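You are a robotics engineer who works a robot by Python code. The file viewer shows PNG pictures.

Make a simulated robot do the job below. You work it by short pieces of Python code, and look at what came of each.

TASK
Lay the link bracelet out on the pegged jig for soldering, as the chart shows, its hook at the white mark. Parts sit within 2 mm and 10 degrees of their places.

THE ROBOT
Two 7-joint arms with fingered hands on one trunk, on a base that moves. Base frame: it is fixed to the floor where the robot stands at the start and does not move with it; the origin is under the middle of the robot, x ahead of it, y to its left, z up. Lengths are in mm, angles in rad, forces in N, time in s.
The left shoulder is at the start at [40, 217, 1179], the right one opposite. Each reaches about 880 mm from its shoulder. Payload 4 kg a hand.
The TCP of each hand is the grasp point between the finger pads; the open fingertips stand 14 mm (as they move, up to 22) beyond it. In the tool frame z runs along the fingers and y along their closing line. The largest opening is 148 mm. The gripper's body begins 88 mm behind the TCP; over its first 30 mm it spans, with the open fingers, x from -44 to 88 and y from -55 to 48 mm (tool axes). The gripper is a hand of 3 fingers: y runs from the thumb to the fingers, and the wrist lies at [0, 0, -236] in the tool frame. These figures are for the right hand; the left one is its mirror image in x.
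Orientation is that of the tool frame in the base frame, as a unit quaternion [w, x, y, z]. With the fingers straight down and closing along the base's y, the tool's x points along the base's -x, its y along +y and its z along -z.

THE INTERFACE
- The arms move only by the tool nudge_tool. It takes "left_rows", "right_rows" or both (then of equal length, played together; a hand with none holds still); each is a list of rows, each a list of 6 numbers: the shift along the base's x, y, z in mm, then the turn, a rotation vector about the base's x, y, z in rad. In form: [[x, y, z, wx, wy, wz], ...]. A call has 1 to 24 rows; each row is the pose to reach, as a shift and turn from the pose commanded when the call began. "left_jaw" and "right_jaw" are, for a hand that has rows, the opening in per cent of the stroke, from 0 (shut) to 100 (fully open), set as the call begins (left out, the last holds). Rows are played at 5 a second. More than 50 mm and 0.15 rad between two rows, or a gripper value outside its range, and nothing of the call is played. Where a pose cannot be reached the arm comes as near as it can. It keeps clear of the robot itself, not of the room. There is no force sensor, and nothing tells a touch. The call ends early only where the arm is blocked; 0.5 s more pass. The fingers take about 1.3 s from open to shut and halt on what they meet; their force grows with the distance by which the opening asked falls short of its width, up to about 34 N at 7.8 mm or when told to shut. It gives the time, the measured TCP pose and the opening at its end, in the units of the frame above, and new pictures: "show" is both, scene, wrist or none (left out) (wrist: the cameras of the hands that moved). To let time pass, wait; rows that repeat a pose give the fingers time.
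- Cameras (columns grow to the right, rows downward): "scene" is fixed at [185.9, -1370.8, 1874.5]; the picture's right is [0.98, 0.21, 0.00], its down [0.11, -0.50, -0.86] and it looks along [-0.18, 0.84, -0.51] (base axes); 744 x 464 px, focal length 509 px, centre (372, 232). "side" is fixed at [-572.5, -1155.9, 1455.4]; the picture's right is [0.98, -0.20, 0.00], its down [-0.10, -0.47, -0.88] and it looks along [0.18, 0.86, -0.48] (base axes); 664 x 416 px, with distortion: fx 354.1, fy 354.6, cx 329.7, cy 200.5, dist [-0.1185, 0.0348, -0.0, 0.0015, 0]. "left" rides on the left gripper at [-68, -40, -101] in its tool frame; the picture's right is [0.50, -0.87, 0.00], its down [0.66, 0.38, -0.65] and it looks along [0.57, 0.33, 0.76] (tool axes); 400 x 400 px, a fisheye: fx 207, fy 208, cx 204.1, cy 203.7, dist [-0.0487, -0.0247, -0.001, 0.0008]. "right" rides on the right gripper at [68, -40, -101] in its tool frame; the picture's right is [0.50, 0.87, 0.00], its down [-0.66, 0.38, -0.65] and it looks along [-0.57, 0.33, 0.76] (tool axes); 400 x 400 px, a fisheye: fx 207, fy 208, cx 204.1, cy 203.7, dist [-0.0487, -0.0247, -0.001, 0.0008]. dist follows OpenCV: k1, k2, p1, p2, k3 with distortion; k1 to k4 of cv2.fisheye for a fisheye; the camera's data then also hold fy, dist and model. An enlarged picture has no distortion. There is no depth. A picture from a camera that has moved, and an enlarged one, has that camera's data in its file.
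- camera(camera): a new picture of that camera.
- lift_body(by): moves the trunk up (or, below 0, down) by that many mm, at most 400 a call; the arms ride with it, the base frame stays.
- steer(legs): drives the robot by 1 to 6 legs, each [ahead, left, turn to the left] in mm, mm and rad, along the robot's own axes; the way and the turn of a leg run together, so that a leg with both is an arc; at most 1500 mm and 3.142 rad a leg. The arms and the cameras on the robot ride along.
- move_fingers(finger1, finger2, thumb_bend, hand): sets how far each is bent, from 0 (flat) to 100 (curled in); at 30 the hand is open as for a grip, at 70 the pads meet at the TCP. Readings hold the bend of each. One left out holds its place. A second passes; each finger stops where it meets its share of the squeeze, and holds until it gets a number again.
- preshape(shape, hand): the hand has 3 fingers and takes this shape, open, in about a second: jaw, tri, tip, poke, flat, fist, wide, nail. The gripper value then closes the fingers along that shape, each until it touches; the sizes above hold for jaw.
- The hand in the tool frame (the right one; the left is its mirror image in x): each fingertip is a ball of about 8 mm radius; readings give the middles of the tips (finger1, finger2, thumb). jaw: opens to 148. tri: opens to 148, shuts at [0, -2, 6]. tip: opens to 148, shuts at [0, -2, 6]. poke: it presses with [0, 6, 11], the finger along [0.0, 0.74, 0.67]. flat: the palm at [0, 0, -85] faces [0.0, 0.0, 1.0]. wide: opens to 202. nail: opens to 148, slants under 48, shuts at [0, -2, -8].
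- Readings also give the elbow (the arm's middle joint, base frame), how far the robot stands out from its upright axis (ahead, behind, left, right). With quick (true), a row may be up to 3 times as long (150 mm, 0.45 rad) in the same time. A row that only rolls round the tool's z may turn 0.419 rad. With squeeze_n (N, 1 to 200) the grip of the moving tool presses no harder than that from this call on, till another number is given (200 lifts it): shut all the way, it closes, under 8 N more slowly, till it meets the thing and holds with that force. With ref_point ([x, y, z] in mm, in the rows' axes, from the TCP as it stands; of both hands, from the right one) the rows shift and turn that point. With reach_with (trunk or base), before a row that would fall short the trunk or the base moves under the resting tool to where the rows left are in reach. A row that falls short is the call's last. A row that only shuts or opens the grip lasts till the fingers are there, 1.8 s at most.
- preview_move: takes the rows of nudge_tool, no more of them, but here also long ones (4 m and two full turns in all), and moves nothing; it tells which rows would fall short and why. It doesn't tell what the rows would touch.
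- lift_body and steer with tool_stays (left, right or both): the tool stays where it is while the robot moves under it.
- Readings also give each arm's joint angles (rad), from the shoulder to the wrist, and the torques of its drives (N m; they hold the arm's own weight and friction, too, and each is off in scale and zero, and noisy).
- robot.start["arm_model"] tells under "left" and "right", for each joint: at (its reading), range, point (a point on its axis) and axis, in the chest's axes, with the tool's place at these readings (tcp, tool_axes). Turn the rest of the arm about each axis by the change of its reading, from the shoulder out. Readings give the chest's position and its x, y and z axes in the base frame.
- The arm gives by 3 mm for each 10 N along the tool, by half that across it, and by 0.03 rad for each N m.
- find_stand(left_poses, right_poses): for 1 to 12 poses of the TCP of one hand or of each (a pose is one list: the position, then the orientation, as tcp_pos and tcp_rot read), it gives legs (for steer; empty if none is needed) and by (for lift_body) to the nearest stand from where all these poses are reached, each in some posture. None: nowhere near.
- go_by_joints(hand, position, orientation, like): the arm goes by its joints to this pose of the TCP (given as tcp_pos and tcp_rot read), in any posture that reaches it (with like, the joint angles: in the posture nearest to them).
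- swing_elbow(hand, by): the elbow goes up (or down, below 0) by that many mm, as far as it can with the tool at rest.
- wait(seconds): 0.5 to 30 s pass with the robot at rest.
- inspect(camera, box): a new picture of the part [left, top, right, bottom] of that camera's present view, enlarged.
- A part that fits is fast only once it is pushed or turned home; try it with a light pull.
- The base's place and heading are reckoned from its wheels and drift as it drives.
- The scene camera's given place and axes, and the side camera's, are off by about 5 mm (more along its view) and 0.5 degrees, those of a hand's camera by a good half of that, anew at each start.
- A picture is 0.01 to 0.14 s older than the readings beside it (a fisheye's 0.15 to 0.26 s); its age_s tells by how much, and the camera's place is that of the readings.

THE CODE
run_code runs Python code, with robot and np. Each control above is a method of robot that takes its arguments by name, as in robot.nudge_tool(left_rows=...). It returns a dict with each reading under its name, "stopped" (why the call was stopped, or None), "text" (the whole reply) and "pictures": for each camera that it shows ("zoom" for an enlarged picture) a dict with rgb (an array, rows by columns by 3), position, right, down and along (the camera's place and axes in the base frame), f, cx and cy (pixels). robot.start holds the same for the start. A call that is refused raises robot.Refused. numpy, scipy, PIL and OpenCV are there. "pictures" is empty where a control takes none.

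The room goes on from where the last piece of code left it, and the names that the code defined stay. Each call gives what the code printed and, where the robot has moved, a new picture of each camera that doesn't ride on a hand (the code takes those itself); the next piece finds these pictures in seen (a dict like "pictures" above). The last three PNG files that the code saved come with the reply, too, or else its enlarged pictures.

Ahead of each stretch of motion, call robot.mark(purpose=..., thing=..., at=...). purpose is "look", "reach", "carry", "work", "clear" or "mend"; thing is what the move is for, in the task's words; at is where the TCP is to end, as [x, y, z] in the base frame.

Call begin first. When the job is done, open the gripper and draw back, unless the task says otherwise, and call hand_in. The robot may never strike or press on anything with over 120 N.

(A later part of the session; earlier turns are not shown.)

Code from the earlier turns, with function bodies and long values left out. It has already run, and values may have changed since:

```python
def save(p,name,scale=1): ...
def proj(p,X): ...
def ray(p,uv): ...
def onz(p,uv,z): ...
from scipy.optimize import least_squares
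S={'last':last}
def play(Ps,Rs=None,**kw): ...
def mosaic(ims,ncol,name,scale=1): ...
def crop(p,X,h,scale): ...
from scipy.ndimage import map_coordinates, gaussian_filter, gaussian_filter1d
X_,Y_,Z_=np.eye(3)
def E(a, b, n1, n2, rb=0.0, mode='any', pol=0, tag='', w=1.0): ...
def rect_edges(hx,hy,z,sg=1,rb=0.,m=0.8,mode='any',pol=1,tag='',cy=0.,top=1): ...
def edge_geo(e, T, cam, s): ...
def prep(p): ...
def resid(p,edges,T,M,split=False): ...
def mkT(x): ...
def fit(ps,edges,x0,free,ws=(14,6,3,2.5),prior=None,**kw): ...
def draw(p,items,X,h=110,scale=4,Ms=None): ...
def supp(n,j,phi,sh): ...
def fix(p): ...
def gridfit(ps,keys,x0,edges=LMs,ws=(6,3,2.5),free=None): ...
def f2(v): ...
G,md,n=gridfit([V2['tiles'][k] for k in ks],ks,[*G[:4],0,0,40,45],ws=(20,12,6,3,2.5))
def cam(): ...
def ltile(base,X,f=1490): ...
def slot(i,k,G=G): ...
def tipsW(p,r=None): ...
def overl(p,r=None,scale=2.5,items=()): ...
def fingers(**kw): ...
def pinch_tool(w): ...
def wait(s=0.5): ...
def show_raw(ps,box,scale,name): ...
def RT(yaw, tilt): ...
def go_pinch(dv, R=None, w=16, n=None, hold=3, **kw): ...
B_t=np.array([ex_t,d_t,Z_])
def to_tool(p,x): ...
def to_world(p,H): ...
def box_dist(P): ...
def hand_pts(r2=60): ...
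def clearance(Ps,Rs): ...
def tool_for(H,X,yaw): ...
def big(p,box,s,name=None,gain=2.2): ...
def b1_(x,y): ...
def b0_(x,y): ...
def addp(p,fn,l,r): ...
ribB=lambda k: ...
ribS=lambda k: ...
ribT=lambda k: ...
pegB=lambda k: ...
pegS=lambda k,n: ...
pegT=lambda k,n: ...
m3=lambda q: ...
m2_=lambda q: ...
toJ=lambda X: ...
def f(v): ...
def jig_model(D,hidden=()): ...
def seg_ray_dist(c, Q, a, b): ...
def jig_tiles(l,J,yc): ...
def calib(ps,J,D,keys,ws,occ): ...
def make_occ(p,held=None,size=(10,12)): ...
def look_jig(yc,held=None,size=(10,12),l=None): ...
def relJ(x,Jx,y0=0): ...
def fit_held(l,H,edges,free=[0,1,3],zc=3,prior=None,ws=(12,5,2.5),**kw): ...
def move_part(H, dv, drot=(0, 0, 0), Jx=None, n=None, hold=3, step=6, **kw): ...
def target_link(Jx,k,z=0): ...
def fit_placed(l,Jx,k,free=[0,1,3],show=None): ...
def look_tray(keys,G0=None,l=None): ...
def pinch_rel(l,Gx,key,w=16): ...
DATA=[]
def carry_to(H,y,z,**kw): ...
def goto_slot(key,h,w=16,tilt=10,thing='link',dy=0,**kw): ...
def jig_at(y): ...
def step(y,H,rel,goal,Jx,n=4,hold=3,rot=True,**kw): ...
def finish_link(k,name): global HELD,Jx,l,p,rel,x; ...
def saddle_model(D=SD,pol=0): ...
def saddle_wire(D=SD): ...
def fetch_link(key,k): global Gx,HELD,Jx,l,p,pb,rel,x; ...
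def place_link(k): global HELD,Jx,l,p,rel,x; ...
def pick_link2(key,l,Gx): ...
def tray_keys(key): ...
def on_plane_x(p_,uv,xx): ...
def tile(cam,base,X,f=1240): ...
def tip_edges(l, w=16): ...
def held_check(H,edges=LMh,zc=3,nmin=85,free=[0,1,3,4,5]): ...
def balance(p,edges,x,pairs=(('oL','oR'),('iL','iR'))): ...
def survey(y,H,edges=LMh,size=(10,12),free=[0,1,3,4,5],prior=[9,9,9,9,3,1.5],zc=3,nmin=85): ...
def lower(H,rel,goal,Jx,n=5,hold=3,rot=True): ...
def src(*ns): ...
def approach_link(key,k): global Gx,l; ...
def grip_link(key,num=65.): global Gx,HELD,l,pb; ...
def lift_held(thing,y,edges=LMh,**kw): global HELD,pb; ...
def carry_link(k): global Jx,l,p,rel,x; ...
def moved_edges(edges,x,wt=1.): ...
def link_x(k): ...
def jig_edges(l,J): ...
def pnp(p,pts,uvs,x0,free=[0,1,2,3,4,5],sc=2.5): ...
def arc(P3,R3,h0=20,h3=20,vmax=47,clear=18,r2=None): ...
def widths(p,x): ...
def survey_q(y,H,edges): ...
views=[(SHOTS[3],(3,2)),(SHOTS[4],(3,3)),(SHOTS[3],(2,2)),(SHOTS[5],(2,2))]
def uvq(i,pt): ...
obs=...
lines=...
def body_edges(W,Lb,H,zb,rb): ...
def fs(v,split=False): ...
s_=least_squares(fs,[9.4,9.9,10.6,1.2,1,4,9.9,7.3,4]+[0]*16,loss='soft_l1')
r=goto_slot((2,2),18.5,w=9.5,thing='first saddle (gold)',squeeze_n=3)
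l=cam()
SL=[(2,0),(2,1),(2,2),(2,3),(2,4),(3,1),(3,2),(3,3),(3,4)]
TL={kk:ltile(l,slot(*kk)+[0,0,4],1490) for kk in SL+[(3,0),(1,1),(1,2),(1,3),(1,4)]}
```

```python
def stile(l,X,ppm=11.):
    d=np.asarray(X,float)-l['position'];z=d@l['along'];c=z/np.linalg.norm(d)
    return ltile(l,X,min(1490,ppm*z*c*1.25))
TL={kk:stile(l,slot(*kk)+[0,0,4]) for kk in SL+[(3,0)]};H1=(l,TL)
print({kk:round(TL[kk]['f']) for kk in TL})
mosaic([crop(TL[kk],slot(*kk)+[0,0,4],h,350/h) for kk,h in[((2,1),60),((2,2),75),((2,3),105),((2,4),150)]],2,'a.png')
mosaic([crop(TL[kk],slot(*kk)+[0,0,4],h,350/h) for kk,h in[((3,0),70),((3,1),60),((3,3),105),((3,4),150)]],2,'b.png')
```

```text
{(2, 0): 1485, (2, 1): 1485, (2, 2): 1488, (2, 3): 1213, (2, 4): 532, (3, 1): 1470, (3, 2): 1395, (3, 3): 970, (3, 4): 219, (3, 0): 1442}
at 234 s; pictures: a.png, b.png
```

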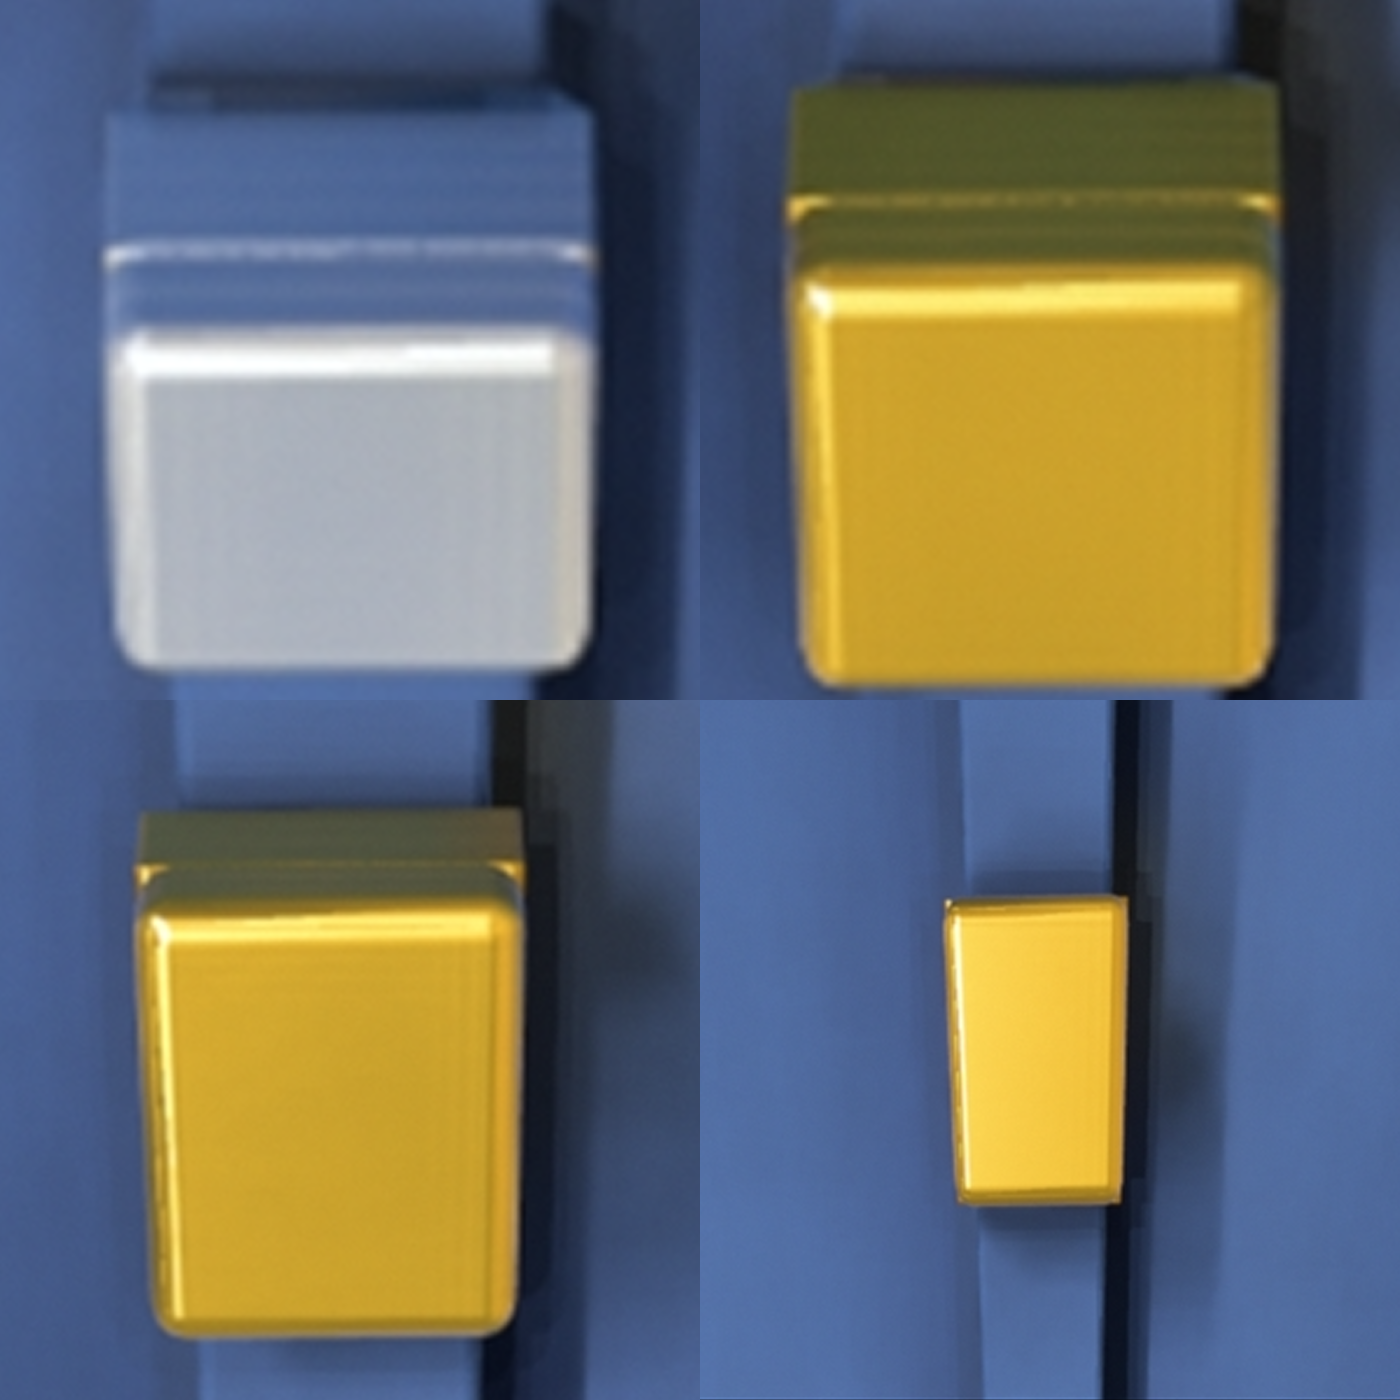

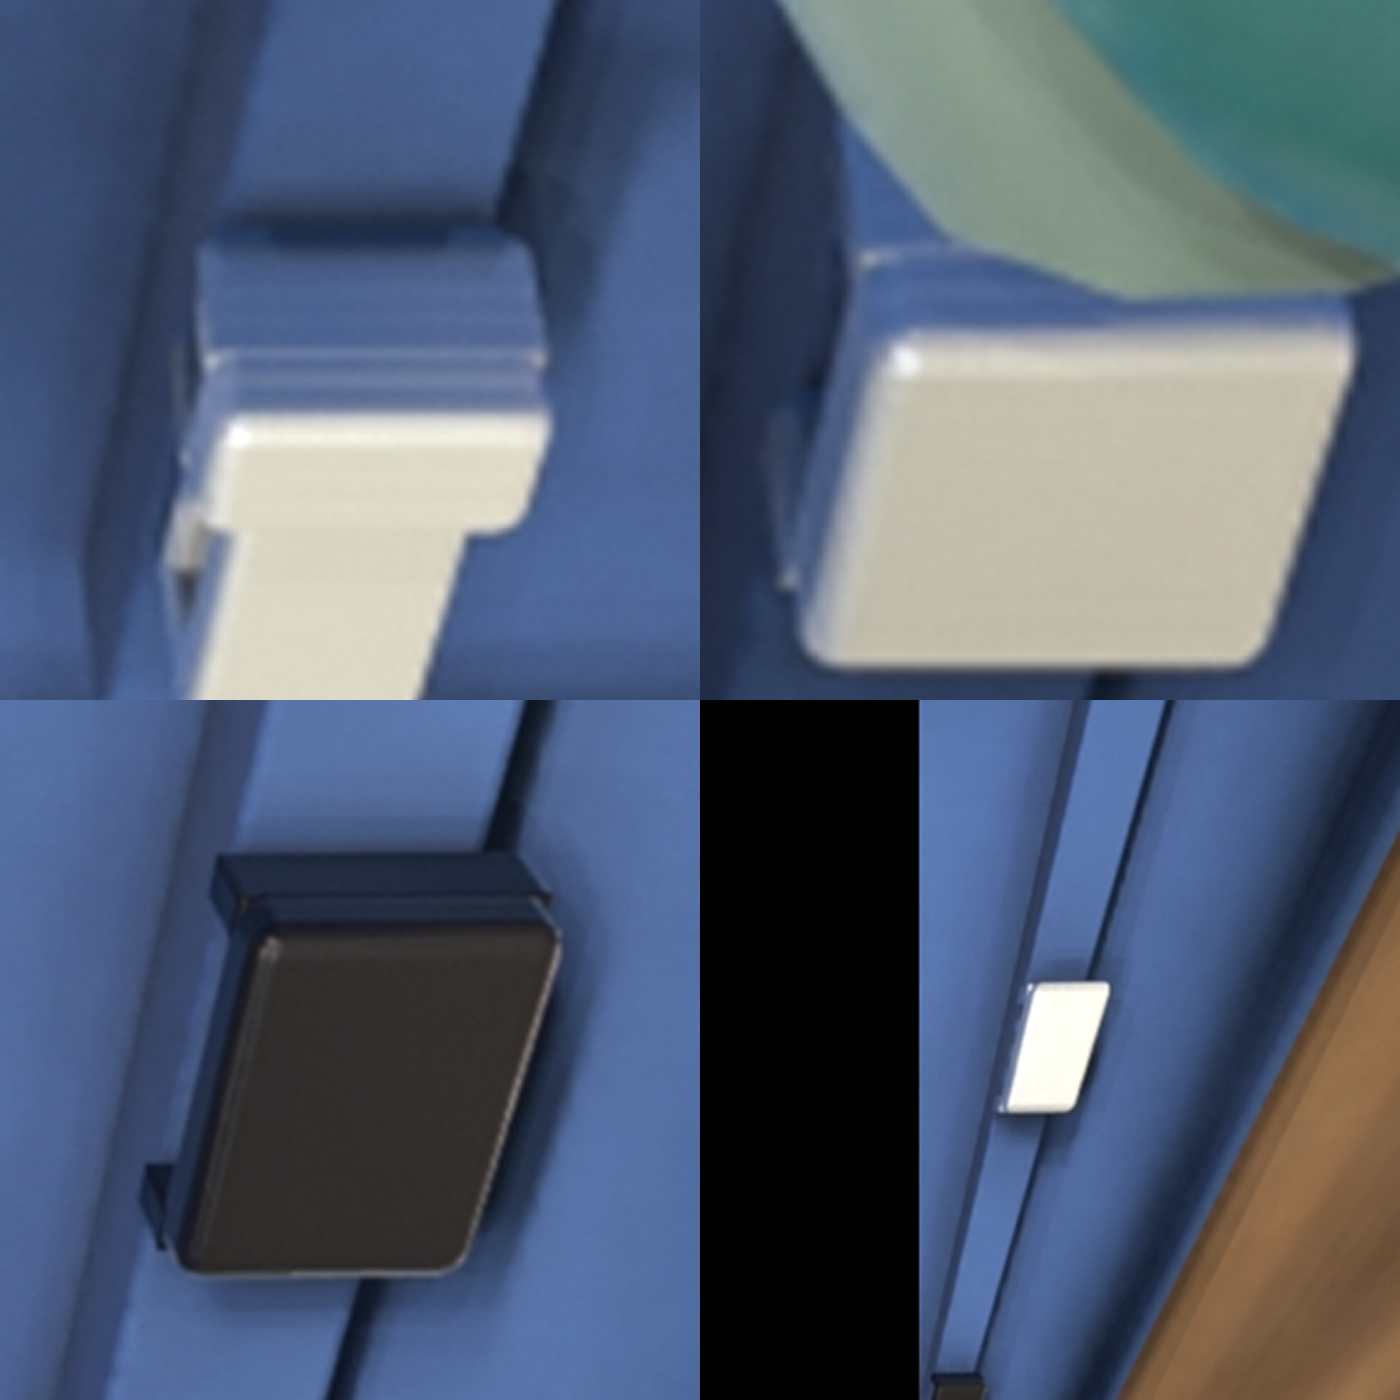

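```python
def measure(p,edges,T,w=8,sp=0.7,thr=6,ch=(1,0,0),occ=None):
    prep(p);out=[];H,W=p['teal'].shape;ks=np.arange(-w,w+.01,.25)
    for ie,e in enumerate(edges):
        n=max(2,int(np.linalg.norm(e['b']-e['a'])/e.get('sp',sp)));s=(np.arange(n)+.5)/n
        Q,nw,dv,sil,vis=edge_geo(e,T,p['position'],s)
        if not vis or (e['mode']=='sil' and not sil): continue
        uv=proj(p,Q);tv=proj(p,Q+dv*.1)-uv;tv/=np.linalg.norm(tv,axis=1,keepdims=True)
        nv=np.c_[-tv[:,1],tv[:,0]];nv*=np.sign(((proj(p,Q+nw*.1)-uv)*nv).sum(1))[:,None]
        hid=occ(p['position'],Q) if occ is not None else np.zeros(n,bool)
        for i in range(n):
            x,y=uv[i]
            if hid[i] or not(w+3<x<W-w-4 and w+3<y<H-w-4) or p['teal'][int(round(y)),int(round(x))]: continue
            pts=uv[i]+ks[:,None,None]*nv[i]+np.array([-2,-1,0,1,2])[None,:,None]*tv[i]
            prof=np.stack([map_coordinates(p['g'][...,c],[pts[...,1],pts[...,0]],order=1).mean(1) for c in range(3)],-1)
            if abs(e['pol'])==2:
                kk=np.arange(-w-3,w+3.01,.25);pts=uv[i]+kk[:,None,None]*nv[i]+np.array([-2,-1,0,1,2])[None,:,None]*tv[i]
                pr=map_coordinates(p['g'][...,0],[pts[...,1],pts[...,0]],order=1).mean(1);pr=gaussian_filter1d(pr,1.5,mode='nearest')*np.sign(e['pol'])
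                sc=pr[12:-12]-np.maximum(pr[:-24],pr[24:])*.5-np.minimum(pr[:-24],pr[24:])*.5
            else:
                g=gaussian_filter1d(prof,2,axis=0,order=1,mode='nearest')*4
                sc=np.linalg.norm(g,axis=1)/1.4 if e['pol']==0 else -e['pol']*(g@np.array(e.get('ch',ch),float))
            k=int(np.argmax(sc*np.exp(-.5*(ks/(w*.9))**2)))
            while 0<k<len(ks)-1 and (sc[k+1]>sc[k] or sc[k-1]>sc[k]): k+=1 if sc[k+1]>sc[k] else -1
            if k<=0 or k>=len(ks)-1 or sc[k]<e.get('thr',thr): continue
            dk=.5*(sc[k-1]-sc[k+1])/(sc[k-1]-2*sc[k]+sc[k+1]-1e-9)
            out.append((ie,s[i],uv[i]+(ks[k]+dk*.25)*nv[i],nv[i],sil))
    by={}
    for ie,s,m,nv,sil in out: by.setdefault(ie,[]).append((s,m,nv))
    return {ie:(np.array([x[0] for x in v]),np.array([x[1] for x in v]),np.array([x[2] for x in v])) for ie,v in by.items()}
COL={(2,0):'S',(2,1):'S',(2,2):'G',(2,3):'G',(2,4):'G',(3,1):'S',(3,2):'B',(3,3):'B',(3,4):'S'}
SD=dict(L=10.6,W=9.6,H=7.4,rb=.8,z1=1.,z2=4.8,lw=9.6,zb=3.8)
def smodel(D=None,col='G'):
    D=D or SD;hx,hy=D['W']/2,D['L']/2;o=[e for e in rect_edges(hx,hy,D['H'],1,D['rb'],m=1.2,mode='sil',pol=0,tag='t')]
    o.append(E([-4,hy,D['z1']],[4,hy,D['z1']],Y_,-Z_,0.,'any',0,'legB'))
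    if col!='B': o.append(E([-4,hy,D['z2']],[4,hy,D['z2']],Y_,Z_,0.,'any',2,'legT'))
    for s in(-1,1): e=E([s*D['lw']/2,hy,D['z1']+.4],[s*D['lw']/2,hy,D['z2']-.4],Y_,X_*s,0.,'sil',0,'legV'+'LR'[s>0]);e['sp']=.45;o.append(e)
    return o
def Tslot(x,k): R,t=mkT(x[:6]);return R,t+R@np.array([k[0]*40,k[1]*45,0])
occ=make_occ(l);keys=[(2,0),(2,1),(2,2),(2,3),(2,4),(3,1),(3,3),(3,4)];names=['L','W','H','z1','z2','lw']
x=G[:6].copy();D=dict(SD)
for w,fd in((14,0),(7,0),(4,1),(2.5,1),(2.5,1)):
    Ms=[measure(TL[k],smodel(D,COL[k]),Tslot(x,k),w*min(1,TL[k]['f']/900+.2),thr=4,occ=occ if k[1]<4 else None) for k in keys]
    def f(v,split=False):
        D2=dict(D);D2.update(dict(zip(names,v[6:]))) if fd else None
        if split: return [{smodel(D2,COL[k])[i]['tag']:round(float(np.median(r)),1) for i,r in resid(TL[k],smodel(D2,COL[k]),Tslot(v,k),M,True).items()} for k,M in zip(keys,Ms)]
        return np.concatenate([resid(TL[k],smodel(D2,COL[k]),Tslot(v,k),M) for k,M in zip(keys,Ms)]+[(v[:6]-G[:6])/[5,5,5,.5,.4,.4],(v[6:]-[SD[n] for n in names])/np.array([1,1,1,.02,1,1])])
    s=least_squares(f,np.r_[x,[D[n] for n in names]],loss='soft_l1' if w>5 else 'cauchy',f_scale=max(.5,w/6));x=s.x[:6]
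    if fd: D.update(dict(zip(names,s.x[6:])))
    print(x,s.x[6:],len(s.fun),np.median(np.abs(s.fun)))
for k,r_ in zip(keys,f(s.x,True)): print(k,r_)
mosaic([draw(TL[k],[(smodel(D,COL[k]),Tslot(x,k),(255,0,0))],slot(*k)+[0,0,4],100,1.75) for k in keys],4,'a.png')
Gx=np.r_[x,40,45];print(pinch_rel(l,Gx,(2,2),9.5))
```

```text
[570.62  15.42 811.02  10.26  -0.27  -0.22] [10.6  9.6  7.4  1.   4.8  9.6] 393 1.0416110686926854
[570.66  15.32 811.09  10.3   -0.21  -0.13] [10.6  9.6  7.4  1.   4.8  9.6] 393 0.6154043523918948
[570.7   15.32 811.19  10.34  -0.17  -0.14] [10.44  9.63  7.29  1.    4.58  9.64] 393 0.2522964517859693
[570.7   15.32 811.22  10.34  -0.18  -0.13] [10.43  9.63  7.3   1.    4.57  9.64] 397 0.22926006097040386
[570.7   15.32 811.22  10.34  -0.18  -0.13] [10.43  9.63  7.3   1.    4.57  9.64] 397 0.22175779138814974
(2, 0) {'legB': -0.1, 'legT': 0.1, 'legVL': 0.2, 'legVR': -0.2}
(2, 1) {'tL': -0.5, 'tF': -0.7, 'tR': 0.2, 'legB': 0.1, 'legT': -0.4, 'legVL': -0.2, 'legVR': 0.2}
(2, 2) {'tL': 0.2, 'tF': -0.0, 'tR': -0.6, 'legB': -0.6, 'legT': 0.5, 'legVL': 0.2, 'legVR': -0.5}
(2, 3) {'tL': -0.8, 'tF': 1.4, 'tR': 0.1, 'legB': 0.3, 'legT': -0.3, 'legVL': 0.0, 'legVR': 0.1}
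(2, 4) {'tL': 0.2, 'tF': -0.1, 'tR': 0.2, 'tN': -0.5, 'legT': -0.3}
(3, 1) {'tF': 0.1, 'tR': -0.2}
(3, 3) {'tF': -0.0, 'tR': 1.7, 'legB': 0.2, 'legVR': -0.1}
(3, 4) {'tF': -0.2, 'tR': 0.2, 'tN': 0.4, 'legT': 0.4, 'legVL': 0.1}
[-0.83 -0.35 17.57]
at 234 s; pictures: a.png
```

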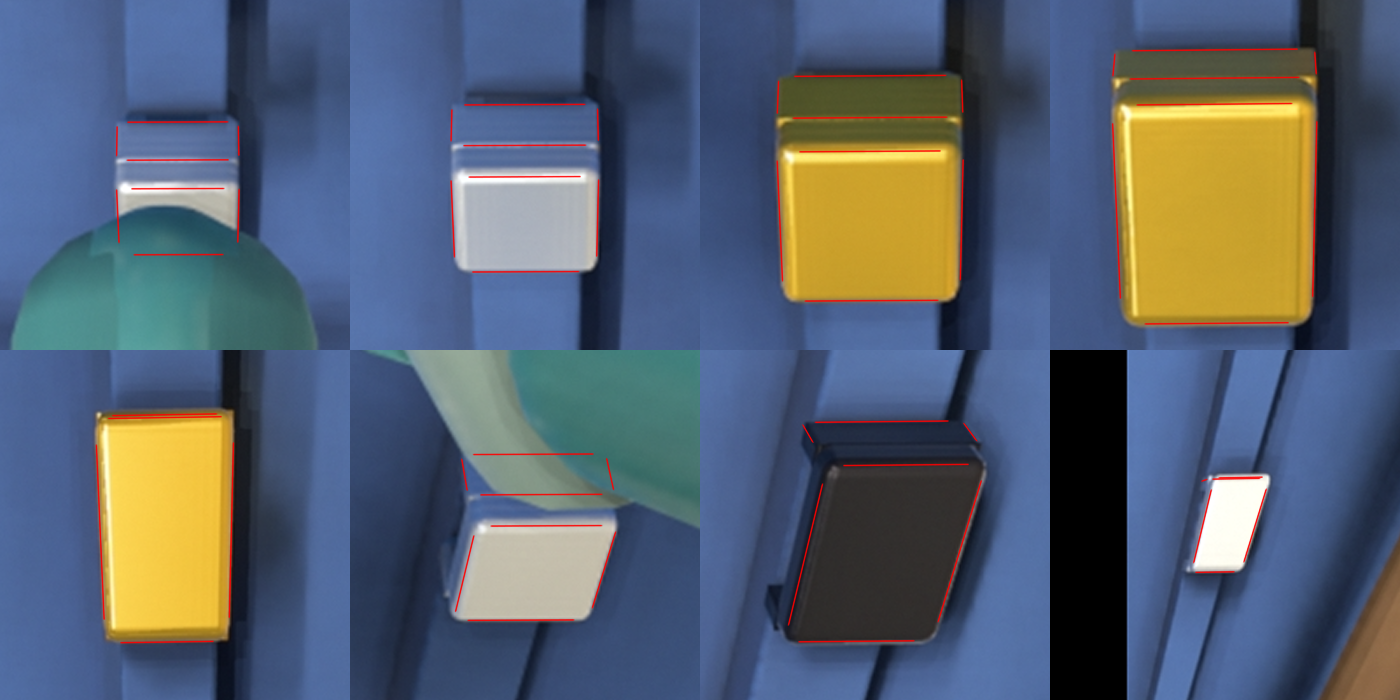

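```python
SD.update(D);SD['z1']=1.;SM={c:smodel(SD,c) for c in 'GSB'};SLEFT=list(SL)
def rail_edges(hw=4.,ys=None):
    o=[]
    for i in range(4):
        for s in(-1,1):
            for k in range(-1,5):
                for y0,y1 in((45*k+12,45*k+22),(45*k+22,45*k+32)):
                    if y0<-20 or y1>200: continue
                    e=E([40*i+s*hw,y0,0],[40*i+s*hw,y1,0],Z_,X_*s,0.,'any',1,'r%d%s'%(i,'LR'[s>0]),.6);e['ch']=(.3,.4,.5);e['thr']=2.2;e['sp']=1.5;o.append(e)
    return o
def rail_tiles(l,x,key):
    R,t=mkT(x[:6]);T=[]
    for di,dy in((0,22),(0,60),(-1,30),(-1,62),(-2,45),(1,25),(1,60),(-1,-70),(0,-22)):
        i=key[0]+di;y=key[1]*45+dy
        if 0<=i<=3 and -15<y<195: T.append(stile(l,t+R@np.array([40*i,y,0]),9))
    return T
RT_=rail_tiles(l,x,(2,2));RE=rail_edges()
acc={}
for q in RT_:
    M=measure(q,RE,mkT(x),7,occ=occ)
    for ie,(s_,m,nv) in M.items():
        e=RE[ie];R,t=mkT(x)
        for uv in m:
            d=ray(q,uv)[0]@R;c=(q['position']-t)@R;X=c-d*c[2]/d[2];acc.setdefault(e['tag'],[]).append(X[:2]-[40*int(e['tag'][1]),0])
for k in sorted(acc):
    a=np.array(acc[k]);print(k,len(a),[(int(y),round(float(np.median(a[np.abs(a[:,1]-y)<11,0])),2)) for y in(22,67,112,157) if (np.abs(a[:,1]-y)<11).sum()>2])
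mosaic([draw(q,[(RE,mkT(x),(255,0,0))],q['position']+ray(q,[200,200])[0]*100,200,.85) for q in RT_],4,'a.png')
for uv in((833,566),(905,440),(965,255)): print(((onz(l,np.array(uv)/2.5,800)-x[:3])@mkT(x)[0]))
```

```text
r0L 20 [(112, -3.98), (157, -4.02)]
r0R 24 [(112, 3.68), (157, 3.63)]
r1L 36 [(22, -3.91), (112, -3.93), (157, -3.94)]
r1R 36 [(22, 3.84), (112, 3.79), (157, 3.73)]
r2L 36 [(67, -3.92), (112, -3.89), (157, -3.88)]
r2R 36 [(67, 3.95), (112, 4.02), (157, 4.01)]
r3L 24 [(112, -3.83), (157, -3.77)]
r3R 24 [(112, 4.1), (157, 4.14)]
[[257.24 -27.38 -11.89]]
[[249.15  68.91 -11.57]]
[[242.11 164.36 -11.26]]
at 234 s; pictures: a.png
```

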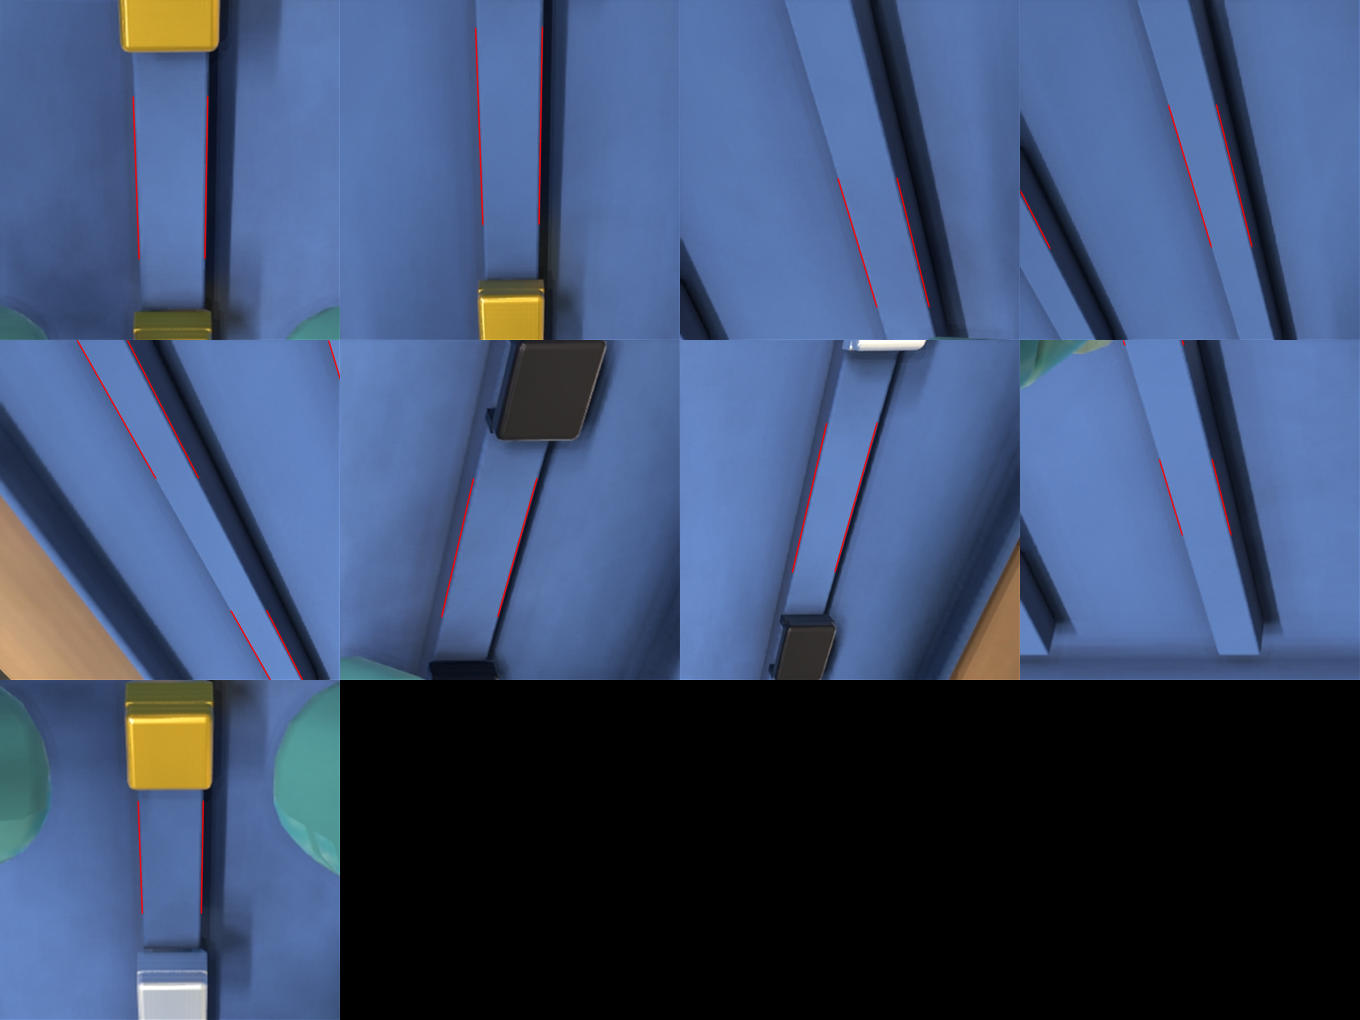

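```python
def rail_edges(hw=3.97):
    o=[]
    for i in range(4):
        for s in(-1,1):
            for k in range(-1,5):
                y0,y1=45*k+11,45*k+33
                y0=max(y0,-18);y1=min(y1,198)
                if y1-y0<5: continue
                e=E([40*i+s*hw,y0,0],[40*i+s*hw,y1,0],Z_,X_*s,0.2,'any',1,'r%d%s'%(i,'LR'[s>0]),.7);e['ch']=(.3,.4,.5);e['thr']=2.2;e['sp']=1.5;o.append(e)
    return o
RE=rail_edges()
def look_tray2(key,G0=None,l=None,dz_free=False,extra=()):
    l=l or cam();G0=(G if G0 is None else G0).copy();occ=make_occ(l)
    keys=[k for k in SLEFT if -2<=k[1]-key[1]<=2 and not(k[1]-key[1]==2 and k[0]!=key[0])]
    T=[stile(l,slot(*k,G0)+[0,0,4]) for k in keys];TR=rail_tiles(l,G0,key);x=G0[:6].copy();dz=0.
    for w,free in((24,[0,1]),(12,[0,1,2]),(6,[0,1,2,3]),(3.5,[0,1,2,3,4,5]),(2.5,[0,1,2,3,4,5])):
        def Tk(y,k,dz): R,t=Tslot(y,k);return R,t+R[:,2]*dz
        ed=[[e for e in SM[COL[k]] if w<10 or e['tag'][0]=='t'] for k in keys]
        Ms=[measure(p,e,Tk(x,k,dz),w*min(1,p['f']/900+.2),thr=4,occ=occ if k[1]-key[1]<2 else None) for p,e,k in zip(T,ed,keys)]
        Mr=[measure(p,RE,mkT(x),w,occ=occ) for p in TR] if w<15 else []
        def f(v):
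            y=x.copy();y[free]=v[:-1]
            return np.concatenate([resid(p,e,Tk(y,k,v[-1]),M) for p,e,k,M in zip(T,ed,keys,Ms)]+[resid(p,RE,mkT(y),M) for p,M in zip(TR,Mr)]+[(y-G0[:6])/[3,3,1.5,.3,.3,.3],[v[-1]/(1 if dz_free and w<5 else .001)]])
        s=least_squares(f,np.r_[x[free],dz],loss='soft_l1' if w>5 else 'cauchy',f_scale=max(.5,w/6));x[free]=s.x[:-1];dz=s.x[-1]
    print('tray',x,'dz %.2f'%dz,round(float(np.median(np.abs(s.fun))),2),len(s.fun));S['ts']=(keys,T,Ms);return l,np.r_[x,40,45]
l,Gx=look_tray2((2,2),l=l,dz_free=True);print(pinch_rel(l,Gx,(2,2),9.5))
l,Gx=look_tray2((2,2),l=l);print(pinch_rel(l,Gx,(2,2),9.5))
R,t=mkT(Gx[:6]);print((tipsW(l)-slot(2,2,Gx))@R);print(tip_edges(l,9.5))
```

```text
tray [570.72  15.31 811.44  10.35  -0.17  -0.18] dz -0.31 0.31 651
[-0.84 -0.34 17.27]
tray [570.69  15.36 811.27  10.34  -0.12  -0.08] dz -0.00 0.33 651
[-0.83 -0.38 17.49]
[[-20.82   3.07  16.79]
 [ -0.81 -67.01  29.37]
 [ 18.51   2.96  16.72]]
[[-11.87   2.72]
 [ 11.84   2.75]]
at 234 s; pictures: 1287_zoom.png, 1288_zoom.png, 1289_zoom.png
```

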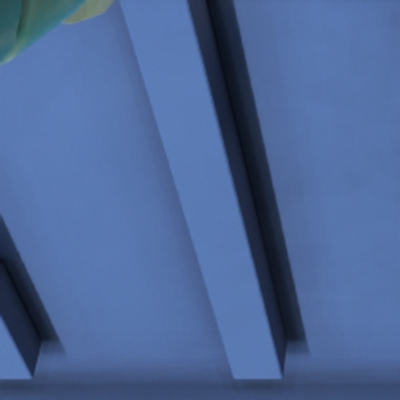

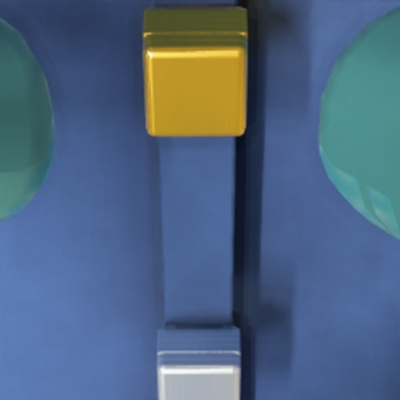

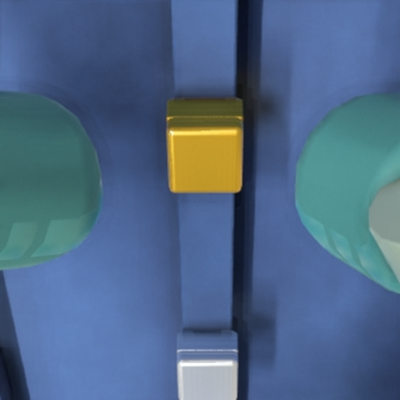

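```python
for n_ in('z1','z2','H'): SD[n_]-=.25
SM={c:smodel(SD,c) for c in 'GSB'};WS=9.5;key=(2,2)
l,Gx=look_tray2(key,l=l);rel=pinch_rel(l,Gx,key,WS);cmd=np.array([0,0,8.0])-rel;print(rel)
go_pinch(cmd@B_t,w=WS,n=4,hold=3)
l,Gx=look_tray2(key,Gx);rel2=pinch_rel(l,Gx,key,WS);print('pinch rel',rel2,'move err',rel2-rel-cmd);print(tip_edges(l,WS))
p0=ltile(l,slot(*key,Gx)+[0,0,4],1490);x0=np.r_[slot(*key,Gx),Gx[3:6]]
x,inf=fit(p0,SM['G'],x0,[0,1,3],ws=(4,2.5),thr=4);print((x-x0)[:3]@B_t.T,(x-x0)[3:],inf['n'],inf['med'])
save({'rgb':overl(p0,items=[(SM['G'],mkT(x),(255,0,255))])},'a.png')
```

```text
tray [570.71  15.32 811.4   10.34  -0.16  -0.16] dz -0.00 0.32 651
[-0.84 -0.34 17.32]
t 235.5 stopped None tcp [634.4 112.2 827.4] err [-2.62 -0.99  1.65] rot err deg [ 0.05 -0.03 -0.14]
tray [570.51  16.35 809.26  10.39  -0.03  -0.32] dz 0.00 0.34 629
pinch rel [0.69 0.49 8.11] move err [0.69 0.49 0.11]
[[-11.75   2.62]
 [ 11.84   2.75]]
[-0.02 -0.06  0.  ] [0.07 0.   0.  ] 66 0.11110817243387702
at 236 s; pictures: scene, side, a.png
```

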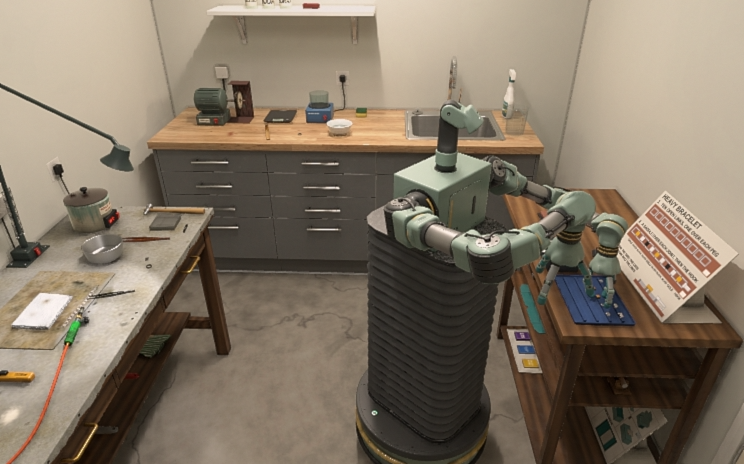

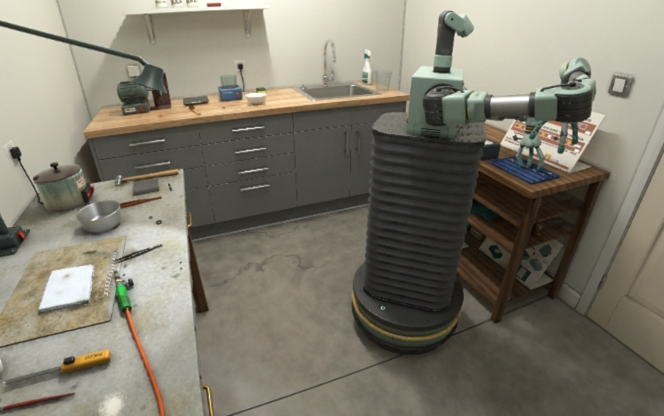

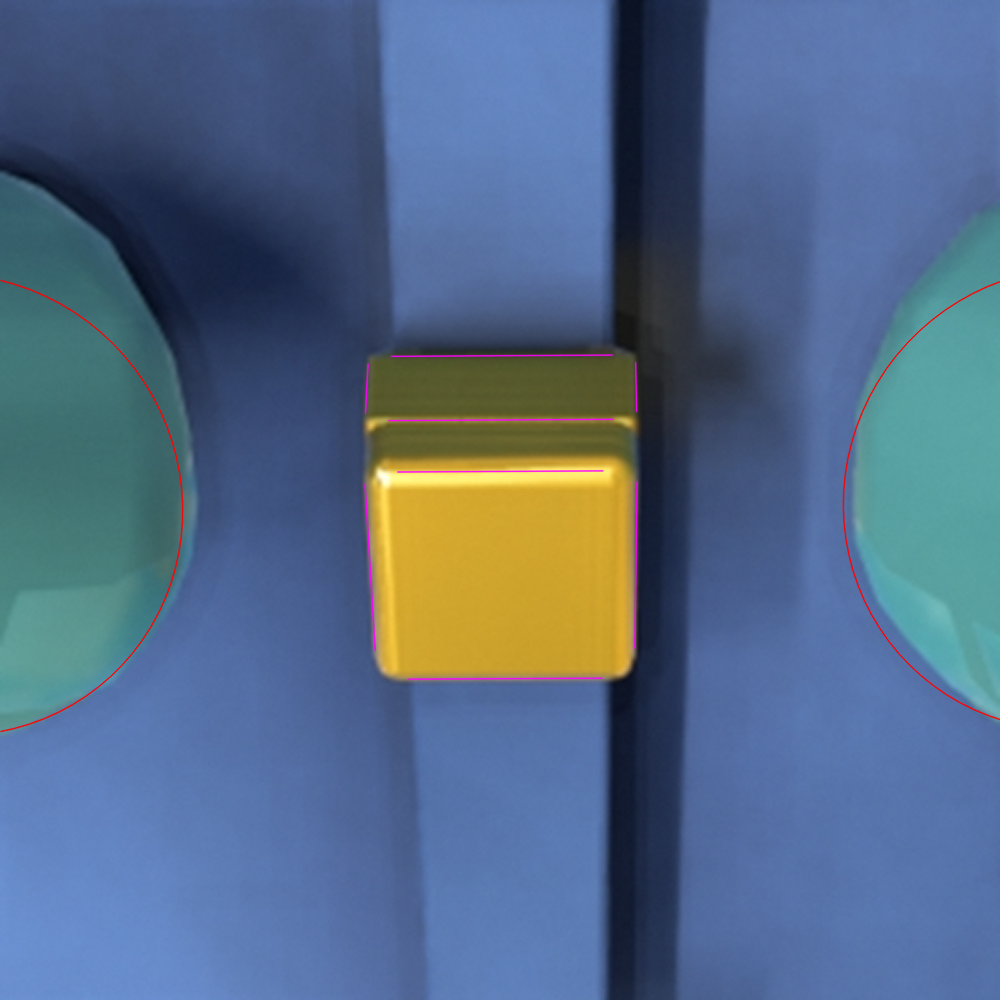

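```python
S['toff']=S['P']+S['R']@pinch_tool(WS)-rel2@B_t-slot(*key)
H0=to_tool(p0,x)
fingers(finger1=67.2,thumb_bend=67.2);wait(1.0)
def sfit(p,x0,col,piv=7.,ws=(20,10,5),occ=None,prior=(9,9,9,9,6,2)):
    ed=SM[col];x,inf=fit(p,[e for e in ed if e['tag'][0]=='t' or e['tag'][:4]=='legV'],x0,[0,1],ws=ws[:2],thr=4,occ=occ) if len(ws)>1 else (x0,None)
    x,inf=fit(p,ed,x,[0,1,3],ws=ws[-1:],thr=4,occ=occ)
    x,inf=fit(p,ed,x,[0,1,3,4,5],prior=prior,ws=(4,2.5),thr=4,occ=occ)
    inf['r']={ed[i]['tag']:(round(float(np.median(r)),1),len(r)) for i,r in resid(p,ed,mkT(x),inf['M'][0],True).items()}
    return x,inf
l=cam();x0=to_world(l,H0);p1=ltile(l,x0[:3]+[0,0,4],1490);x,inf=sfit(p1,x0,'G');print((x-x0)[:3]@B_t.T,(x-x0)[3:],inf['n'],inf['med'],inf['r'])
SLEFT.remove(key);l,Gx=look_tray2(key,Gx,l=l);print('pinch rel',pinch_rel(l,Gx,key,WS),'part rel',(x[:3]-slot(*key,Gx))@B_t.T)
save({'rgb':overl(p1,items=[(SM['G'],mkT(x),(255,0,255))])},'a.png')
```

```text
t 236.9 None bend [64.0, 42.0, 66.0] tips [[-16.7, 9.4, 5.7], [-0.4, -15.4, 6.1]] dist 29.68
t 237.9 bend [66.0, 42.0, 66.0] tips [[-14.4, 7.9, 6.0], [-0.1, -14.1, 6.1]] dist 26.24 [634.4, 112.2, 827.4]
[0.05 0.15 0.  ] [-0.2   0.26  0.54] 61 0.09624127020904462 {'tL': (-1.0, 11), 'tF': (-0.1, 10), 'tR': (-0.2, 1), 'legB': (-0.2, 11), 'legT': (-0.0, 11), 'legVL': (0.1, 6), 'legVR': (-0.0, 6)}
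tray [570.56  16.47 809.16  10.37  -0.01  -0.35] dz -0.00 0.33 544
pinch rel [0.58 0.39 8.15] part rel [-0.08 -0.01  0.04]
at 238 s; pictures: scene, side, a.png
```

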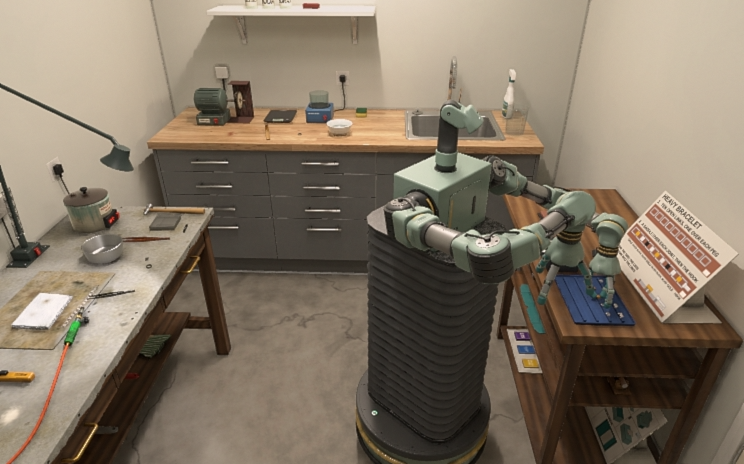

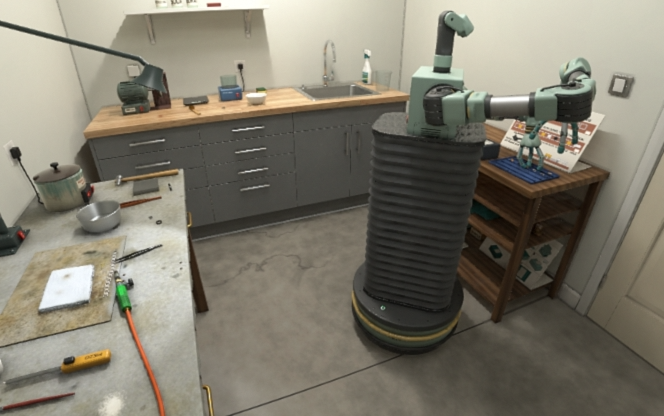

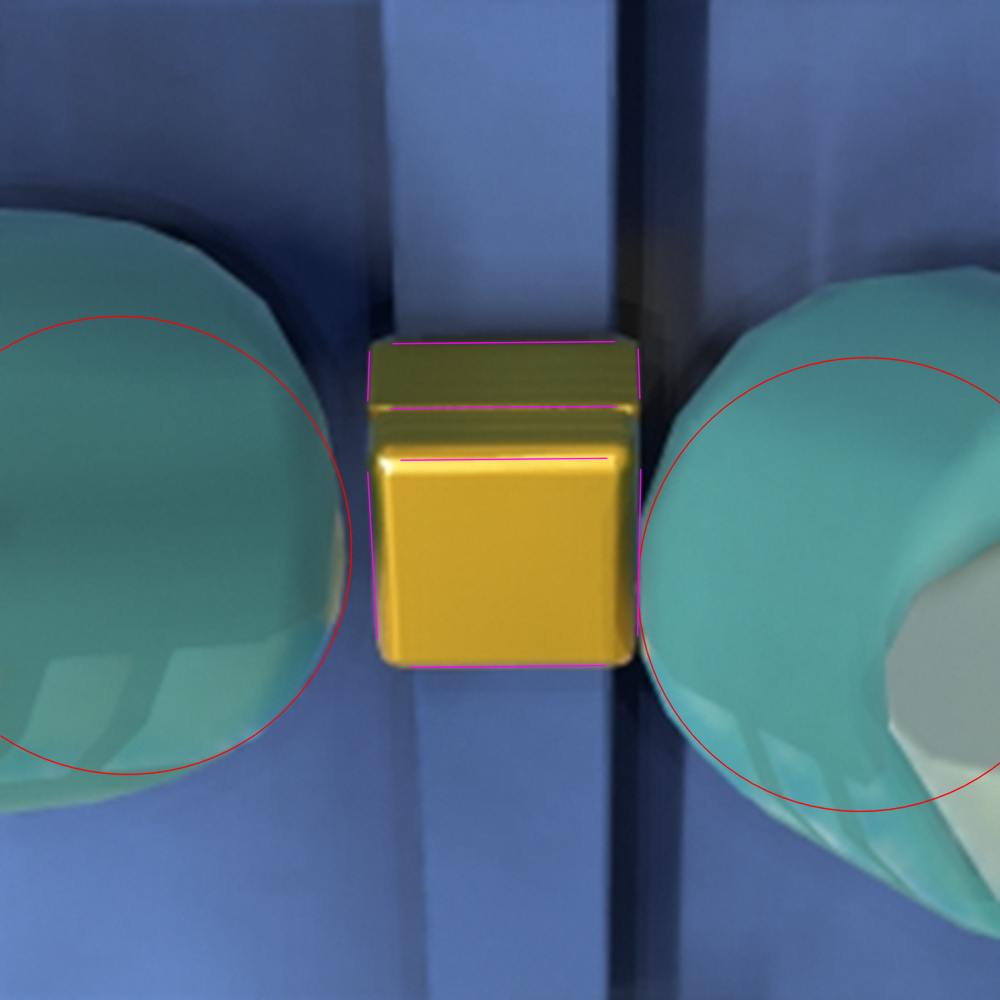

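```python
wait(0.5)
l=cam();x0=to_world(l,H0);p1=ltile(l,x0[:3]+[0,0,4],1490);x,inf=sfit(p1,x0,'G');print((x-x0)[:3]@B_t.T,(x-x0)[3:],inf['n'],inf['med'],inf['r'])
l,Gx=look_tray2(key,Gx,l=l);print('pinch rel',pinch_rel(l,Gx,key,WS),'part rel',(x[:3]-slot(*key,Gx))@B_t.T)
save({'rgb':overl(p1,items=[(SM['G'],mkT(x),(255,0,255))])},'a.png');print(S['last']['text'][:900])
```

```text
t 238.4 bend [66.0, 42.0, 66.0] tips [[-11.8, 6.8, 5.7], [-0.1, -14.1, 6.1]] dist 23.96 [634.3, 112.2, 827.5]
[ 0.65 -0.04  0.  ] [ 1.    0.22 -0.3 ] 50 0.11433693199398882 {'tL': (-0.6, 1), 'tF': (-0.0, 10), 'legB': (0.0, 11), 'legT': (0.0, 11), 'legVL': (0.1, 6), 'legVR': (0.0, 6)}
tray [570.6   16.45 809.31  10.38  -0.02  -0.32] dz -0.00 0.3 541
pinch rel [0.55 0.41 8.16] part rel [ 0.49 -0.18  0.05]
time: 238.4
left_tcp_pos: [634.3, 112.2, 827.5]
left_tcp_rot: [0.071, 0.903, -0.422, 0.05]
left_finger_gap: 9.3
left_shape: fingers
left_bend: [66.0, 42.0, 66.0]
left_fingertips: [[-11.8, 6.8, 5.7], [51.9, 29.8, 5.9], [-0.1, -14.1, 6.1]]
left_joint angles: [0.667, 0.956, -0.684, 1.892, -2.62, 1.97, 1.269]
left_joint torques: [12.13, 8.21, 6.01, 1.83, -0.01, 0.0, -0.19]
left_elbow: [502.9, 401.6, 1012.9]
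right_tcp_pos: [428.3, -201.6, 1060.8]
right_tcp_rot: [-0.001, 0.273, 0.962, 0.001]
right_finger_gap: 147.8
right_shape: jaw
right_bend: [30.0, 30.0, 30.0]
right_fingertips: [[71.4, 41.4, 6.4], [-71.5, 41.0, 6.5], [0.6, -81.4, 5.7]]
right_joint angles: [1.772, 0.365, -1.447, 1.791, -2.077, 2.128, 2.295]
right_joint torques: [16.75, -1.44, 6.17, -0.63, -0.06, -0.09, -0.16]
right_elbow: [232.7, -399.1, 1250.5]
trunk travel left (down, up): [-350.0, 156.0]
robot x, y, heading: [72.0, 75.4, -
at 238 s; pictures: scene, side, a.png
```

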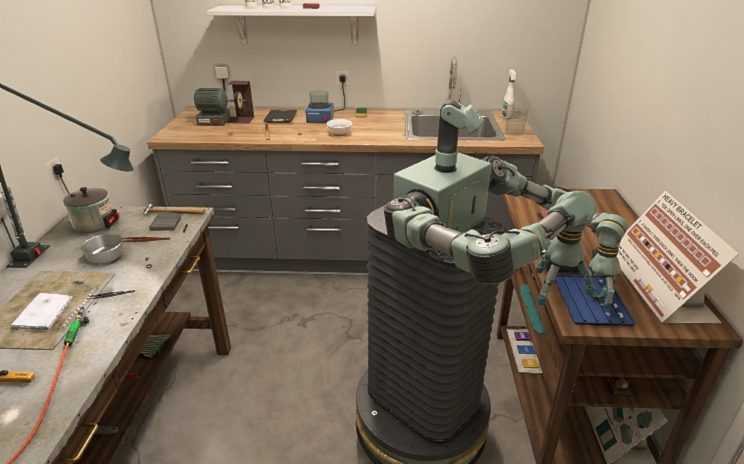

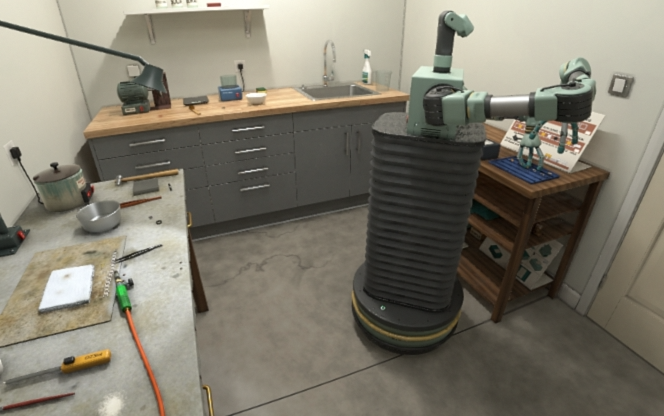

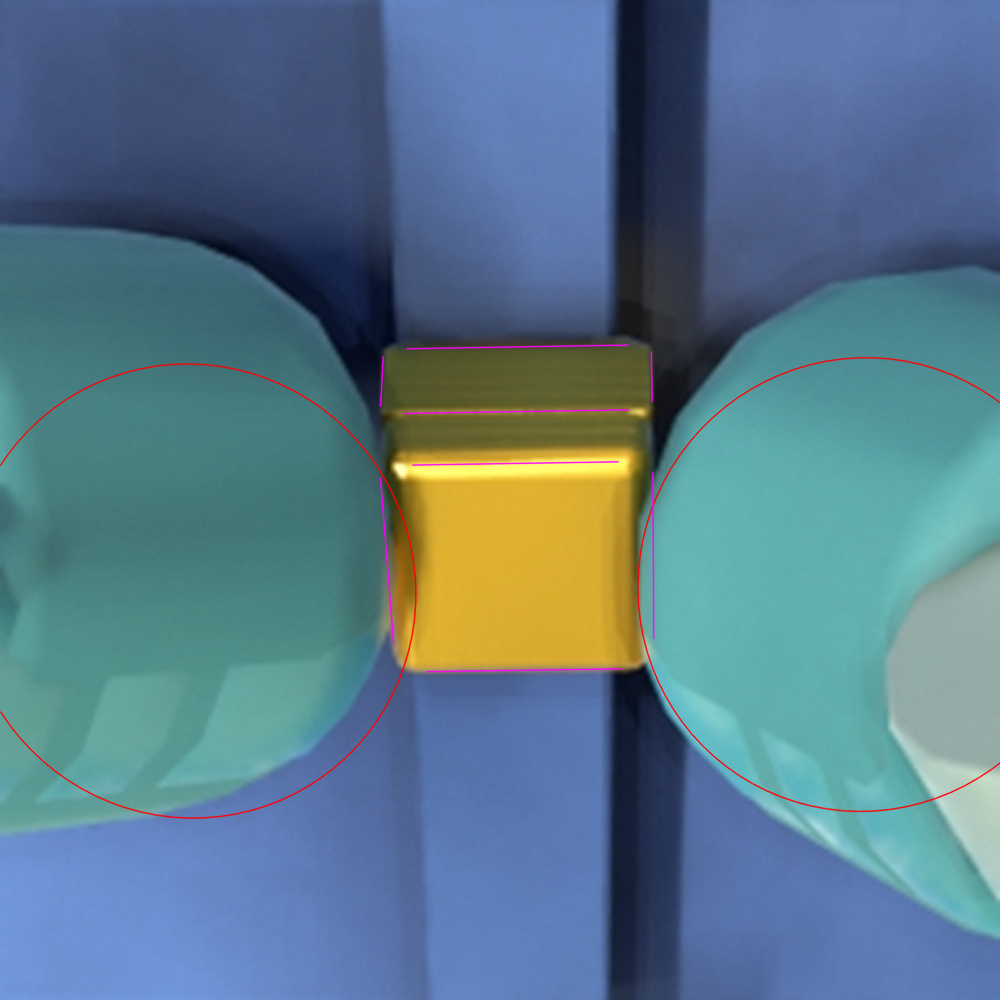

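```python
HELD=to_tool(p1,x);robot.mark(purpose='carry',thing='first saddle (gold) to its joint',at=jig_at(-10.5))
P=S['P'].copy();play([P+Z_*h for h in(0,1,2.2,3.2,3.2,3.2,3.2)])
def scheck(H,col,name='a.png',**kw):
    l=cam();x0=to_world(l,H);p=ltile(l,x0[:3]+[0,0,4],1490);x,inf=sfit(p,x0,col,**kw);R0_,t0_=mkT(x0);R1_,t1_=mkT(x)
    print('held moved: tips',(t1_-t0_)@R0_,'top',(t1_+R1_[:,2]*7-t0_-R0_[:,2]*7)@R0_,(x-x0)[3:],inf['n'],round(inf['med'],2),inf['r'])
    save({'rgb':overl(p,items=[(SM[col],mkT(x),(255,0,255))])},name);return l,p,x,inf
l,p2,x,inf=scheck(HELD,'G')
l,Gx=look_tray2(key,Gx,l=l);print('pinch rel',pinch_rel(l,Gx,key,WS),'part rel',(x[:3]-slot(*key,Gx))@B_t.T,S['last']['left_fingertips'])
```

```text
t 239.9 stopped None tcp [635.5 113.5 829.9] err [-1.52  0.31  0.95] rot err deg [ 0.05 -0.03 -0.14]
held moved: tips [ 0.34  0.71 -0.01] top [ 2.11  0.62 -0.23] [ 7.65  2.72 14.42] 36 0.31 {'tL': (2.4, 3), 'tF': (-0.0, 7), 'legB': (0.0, 11), 'legT': (-0.0, 6), 'legVL': (-0.1, 4)}
tray [569.67  15.5  810.68  10.32  -0.07  -0.1 ] dz -0.00 0.3 538
pinch rel [ 0.62  0.97 11.47] part rel [0.87 1.1  3.35] [[-11.2, 6.2, 5.6], [51.9, 29.8, 5.9], [-0.1, -14.1, 6.1]]
at 240 s; pictures: scene, side, a.png
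```

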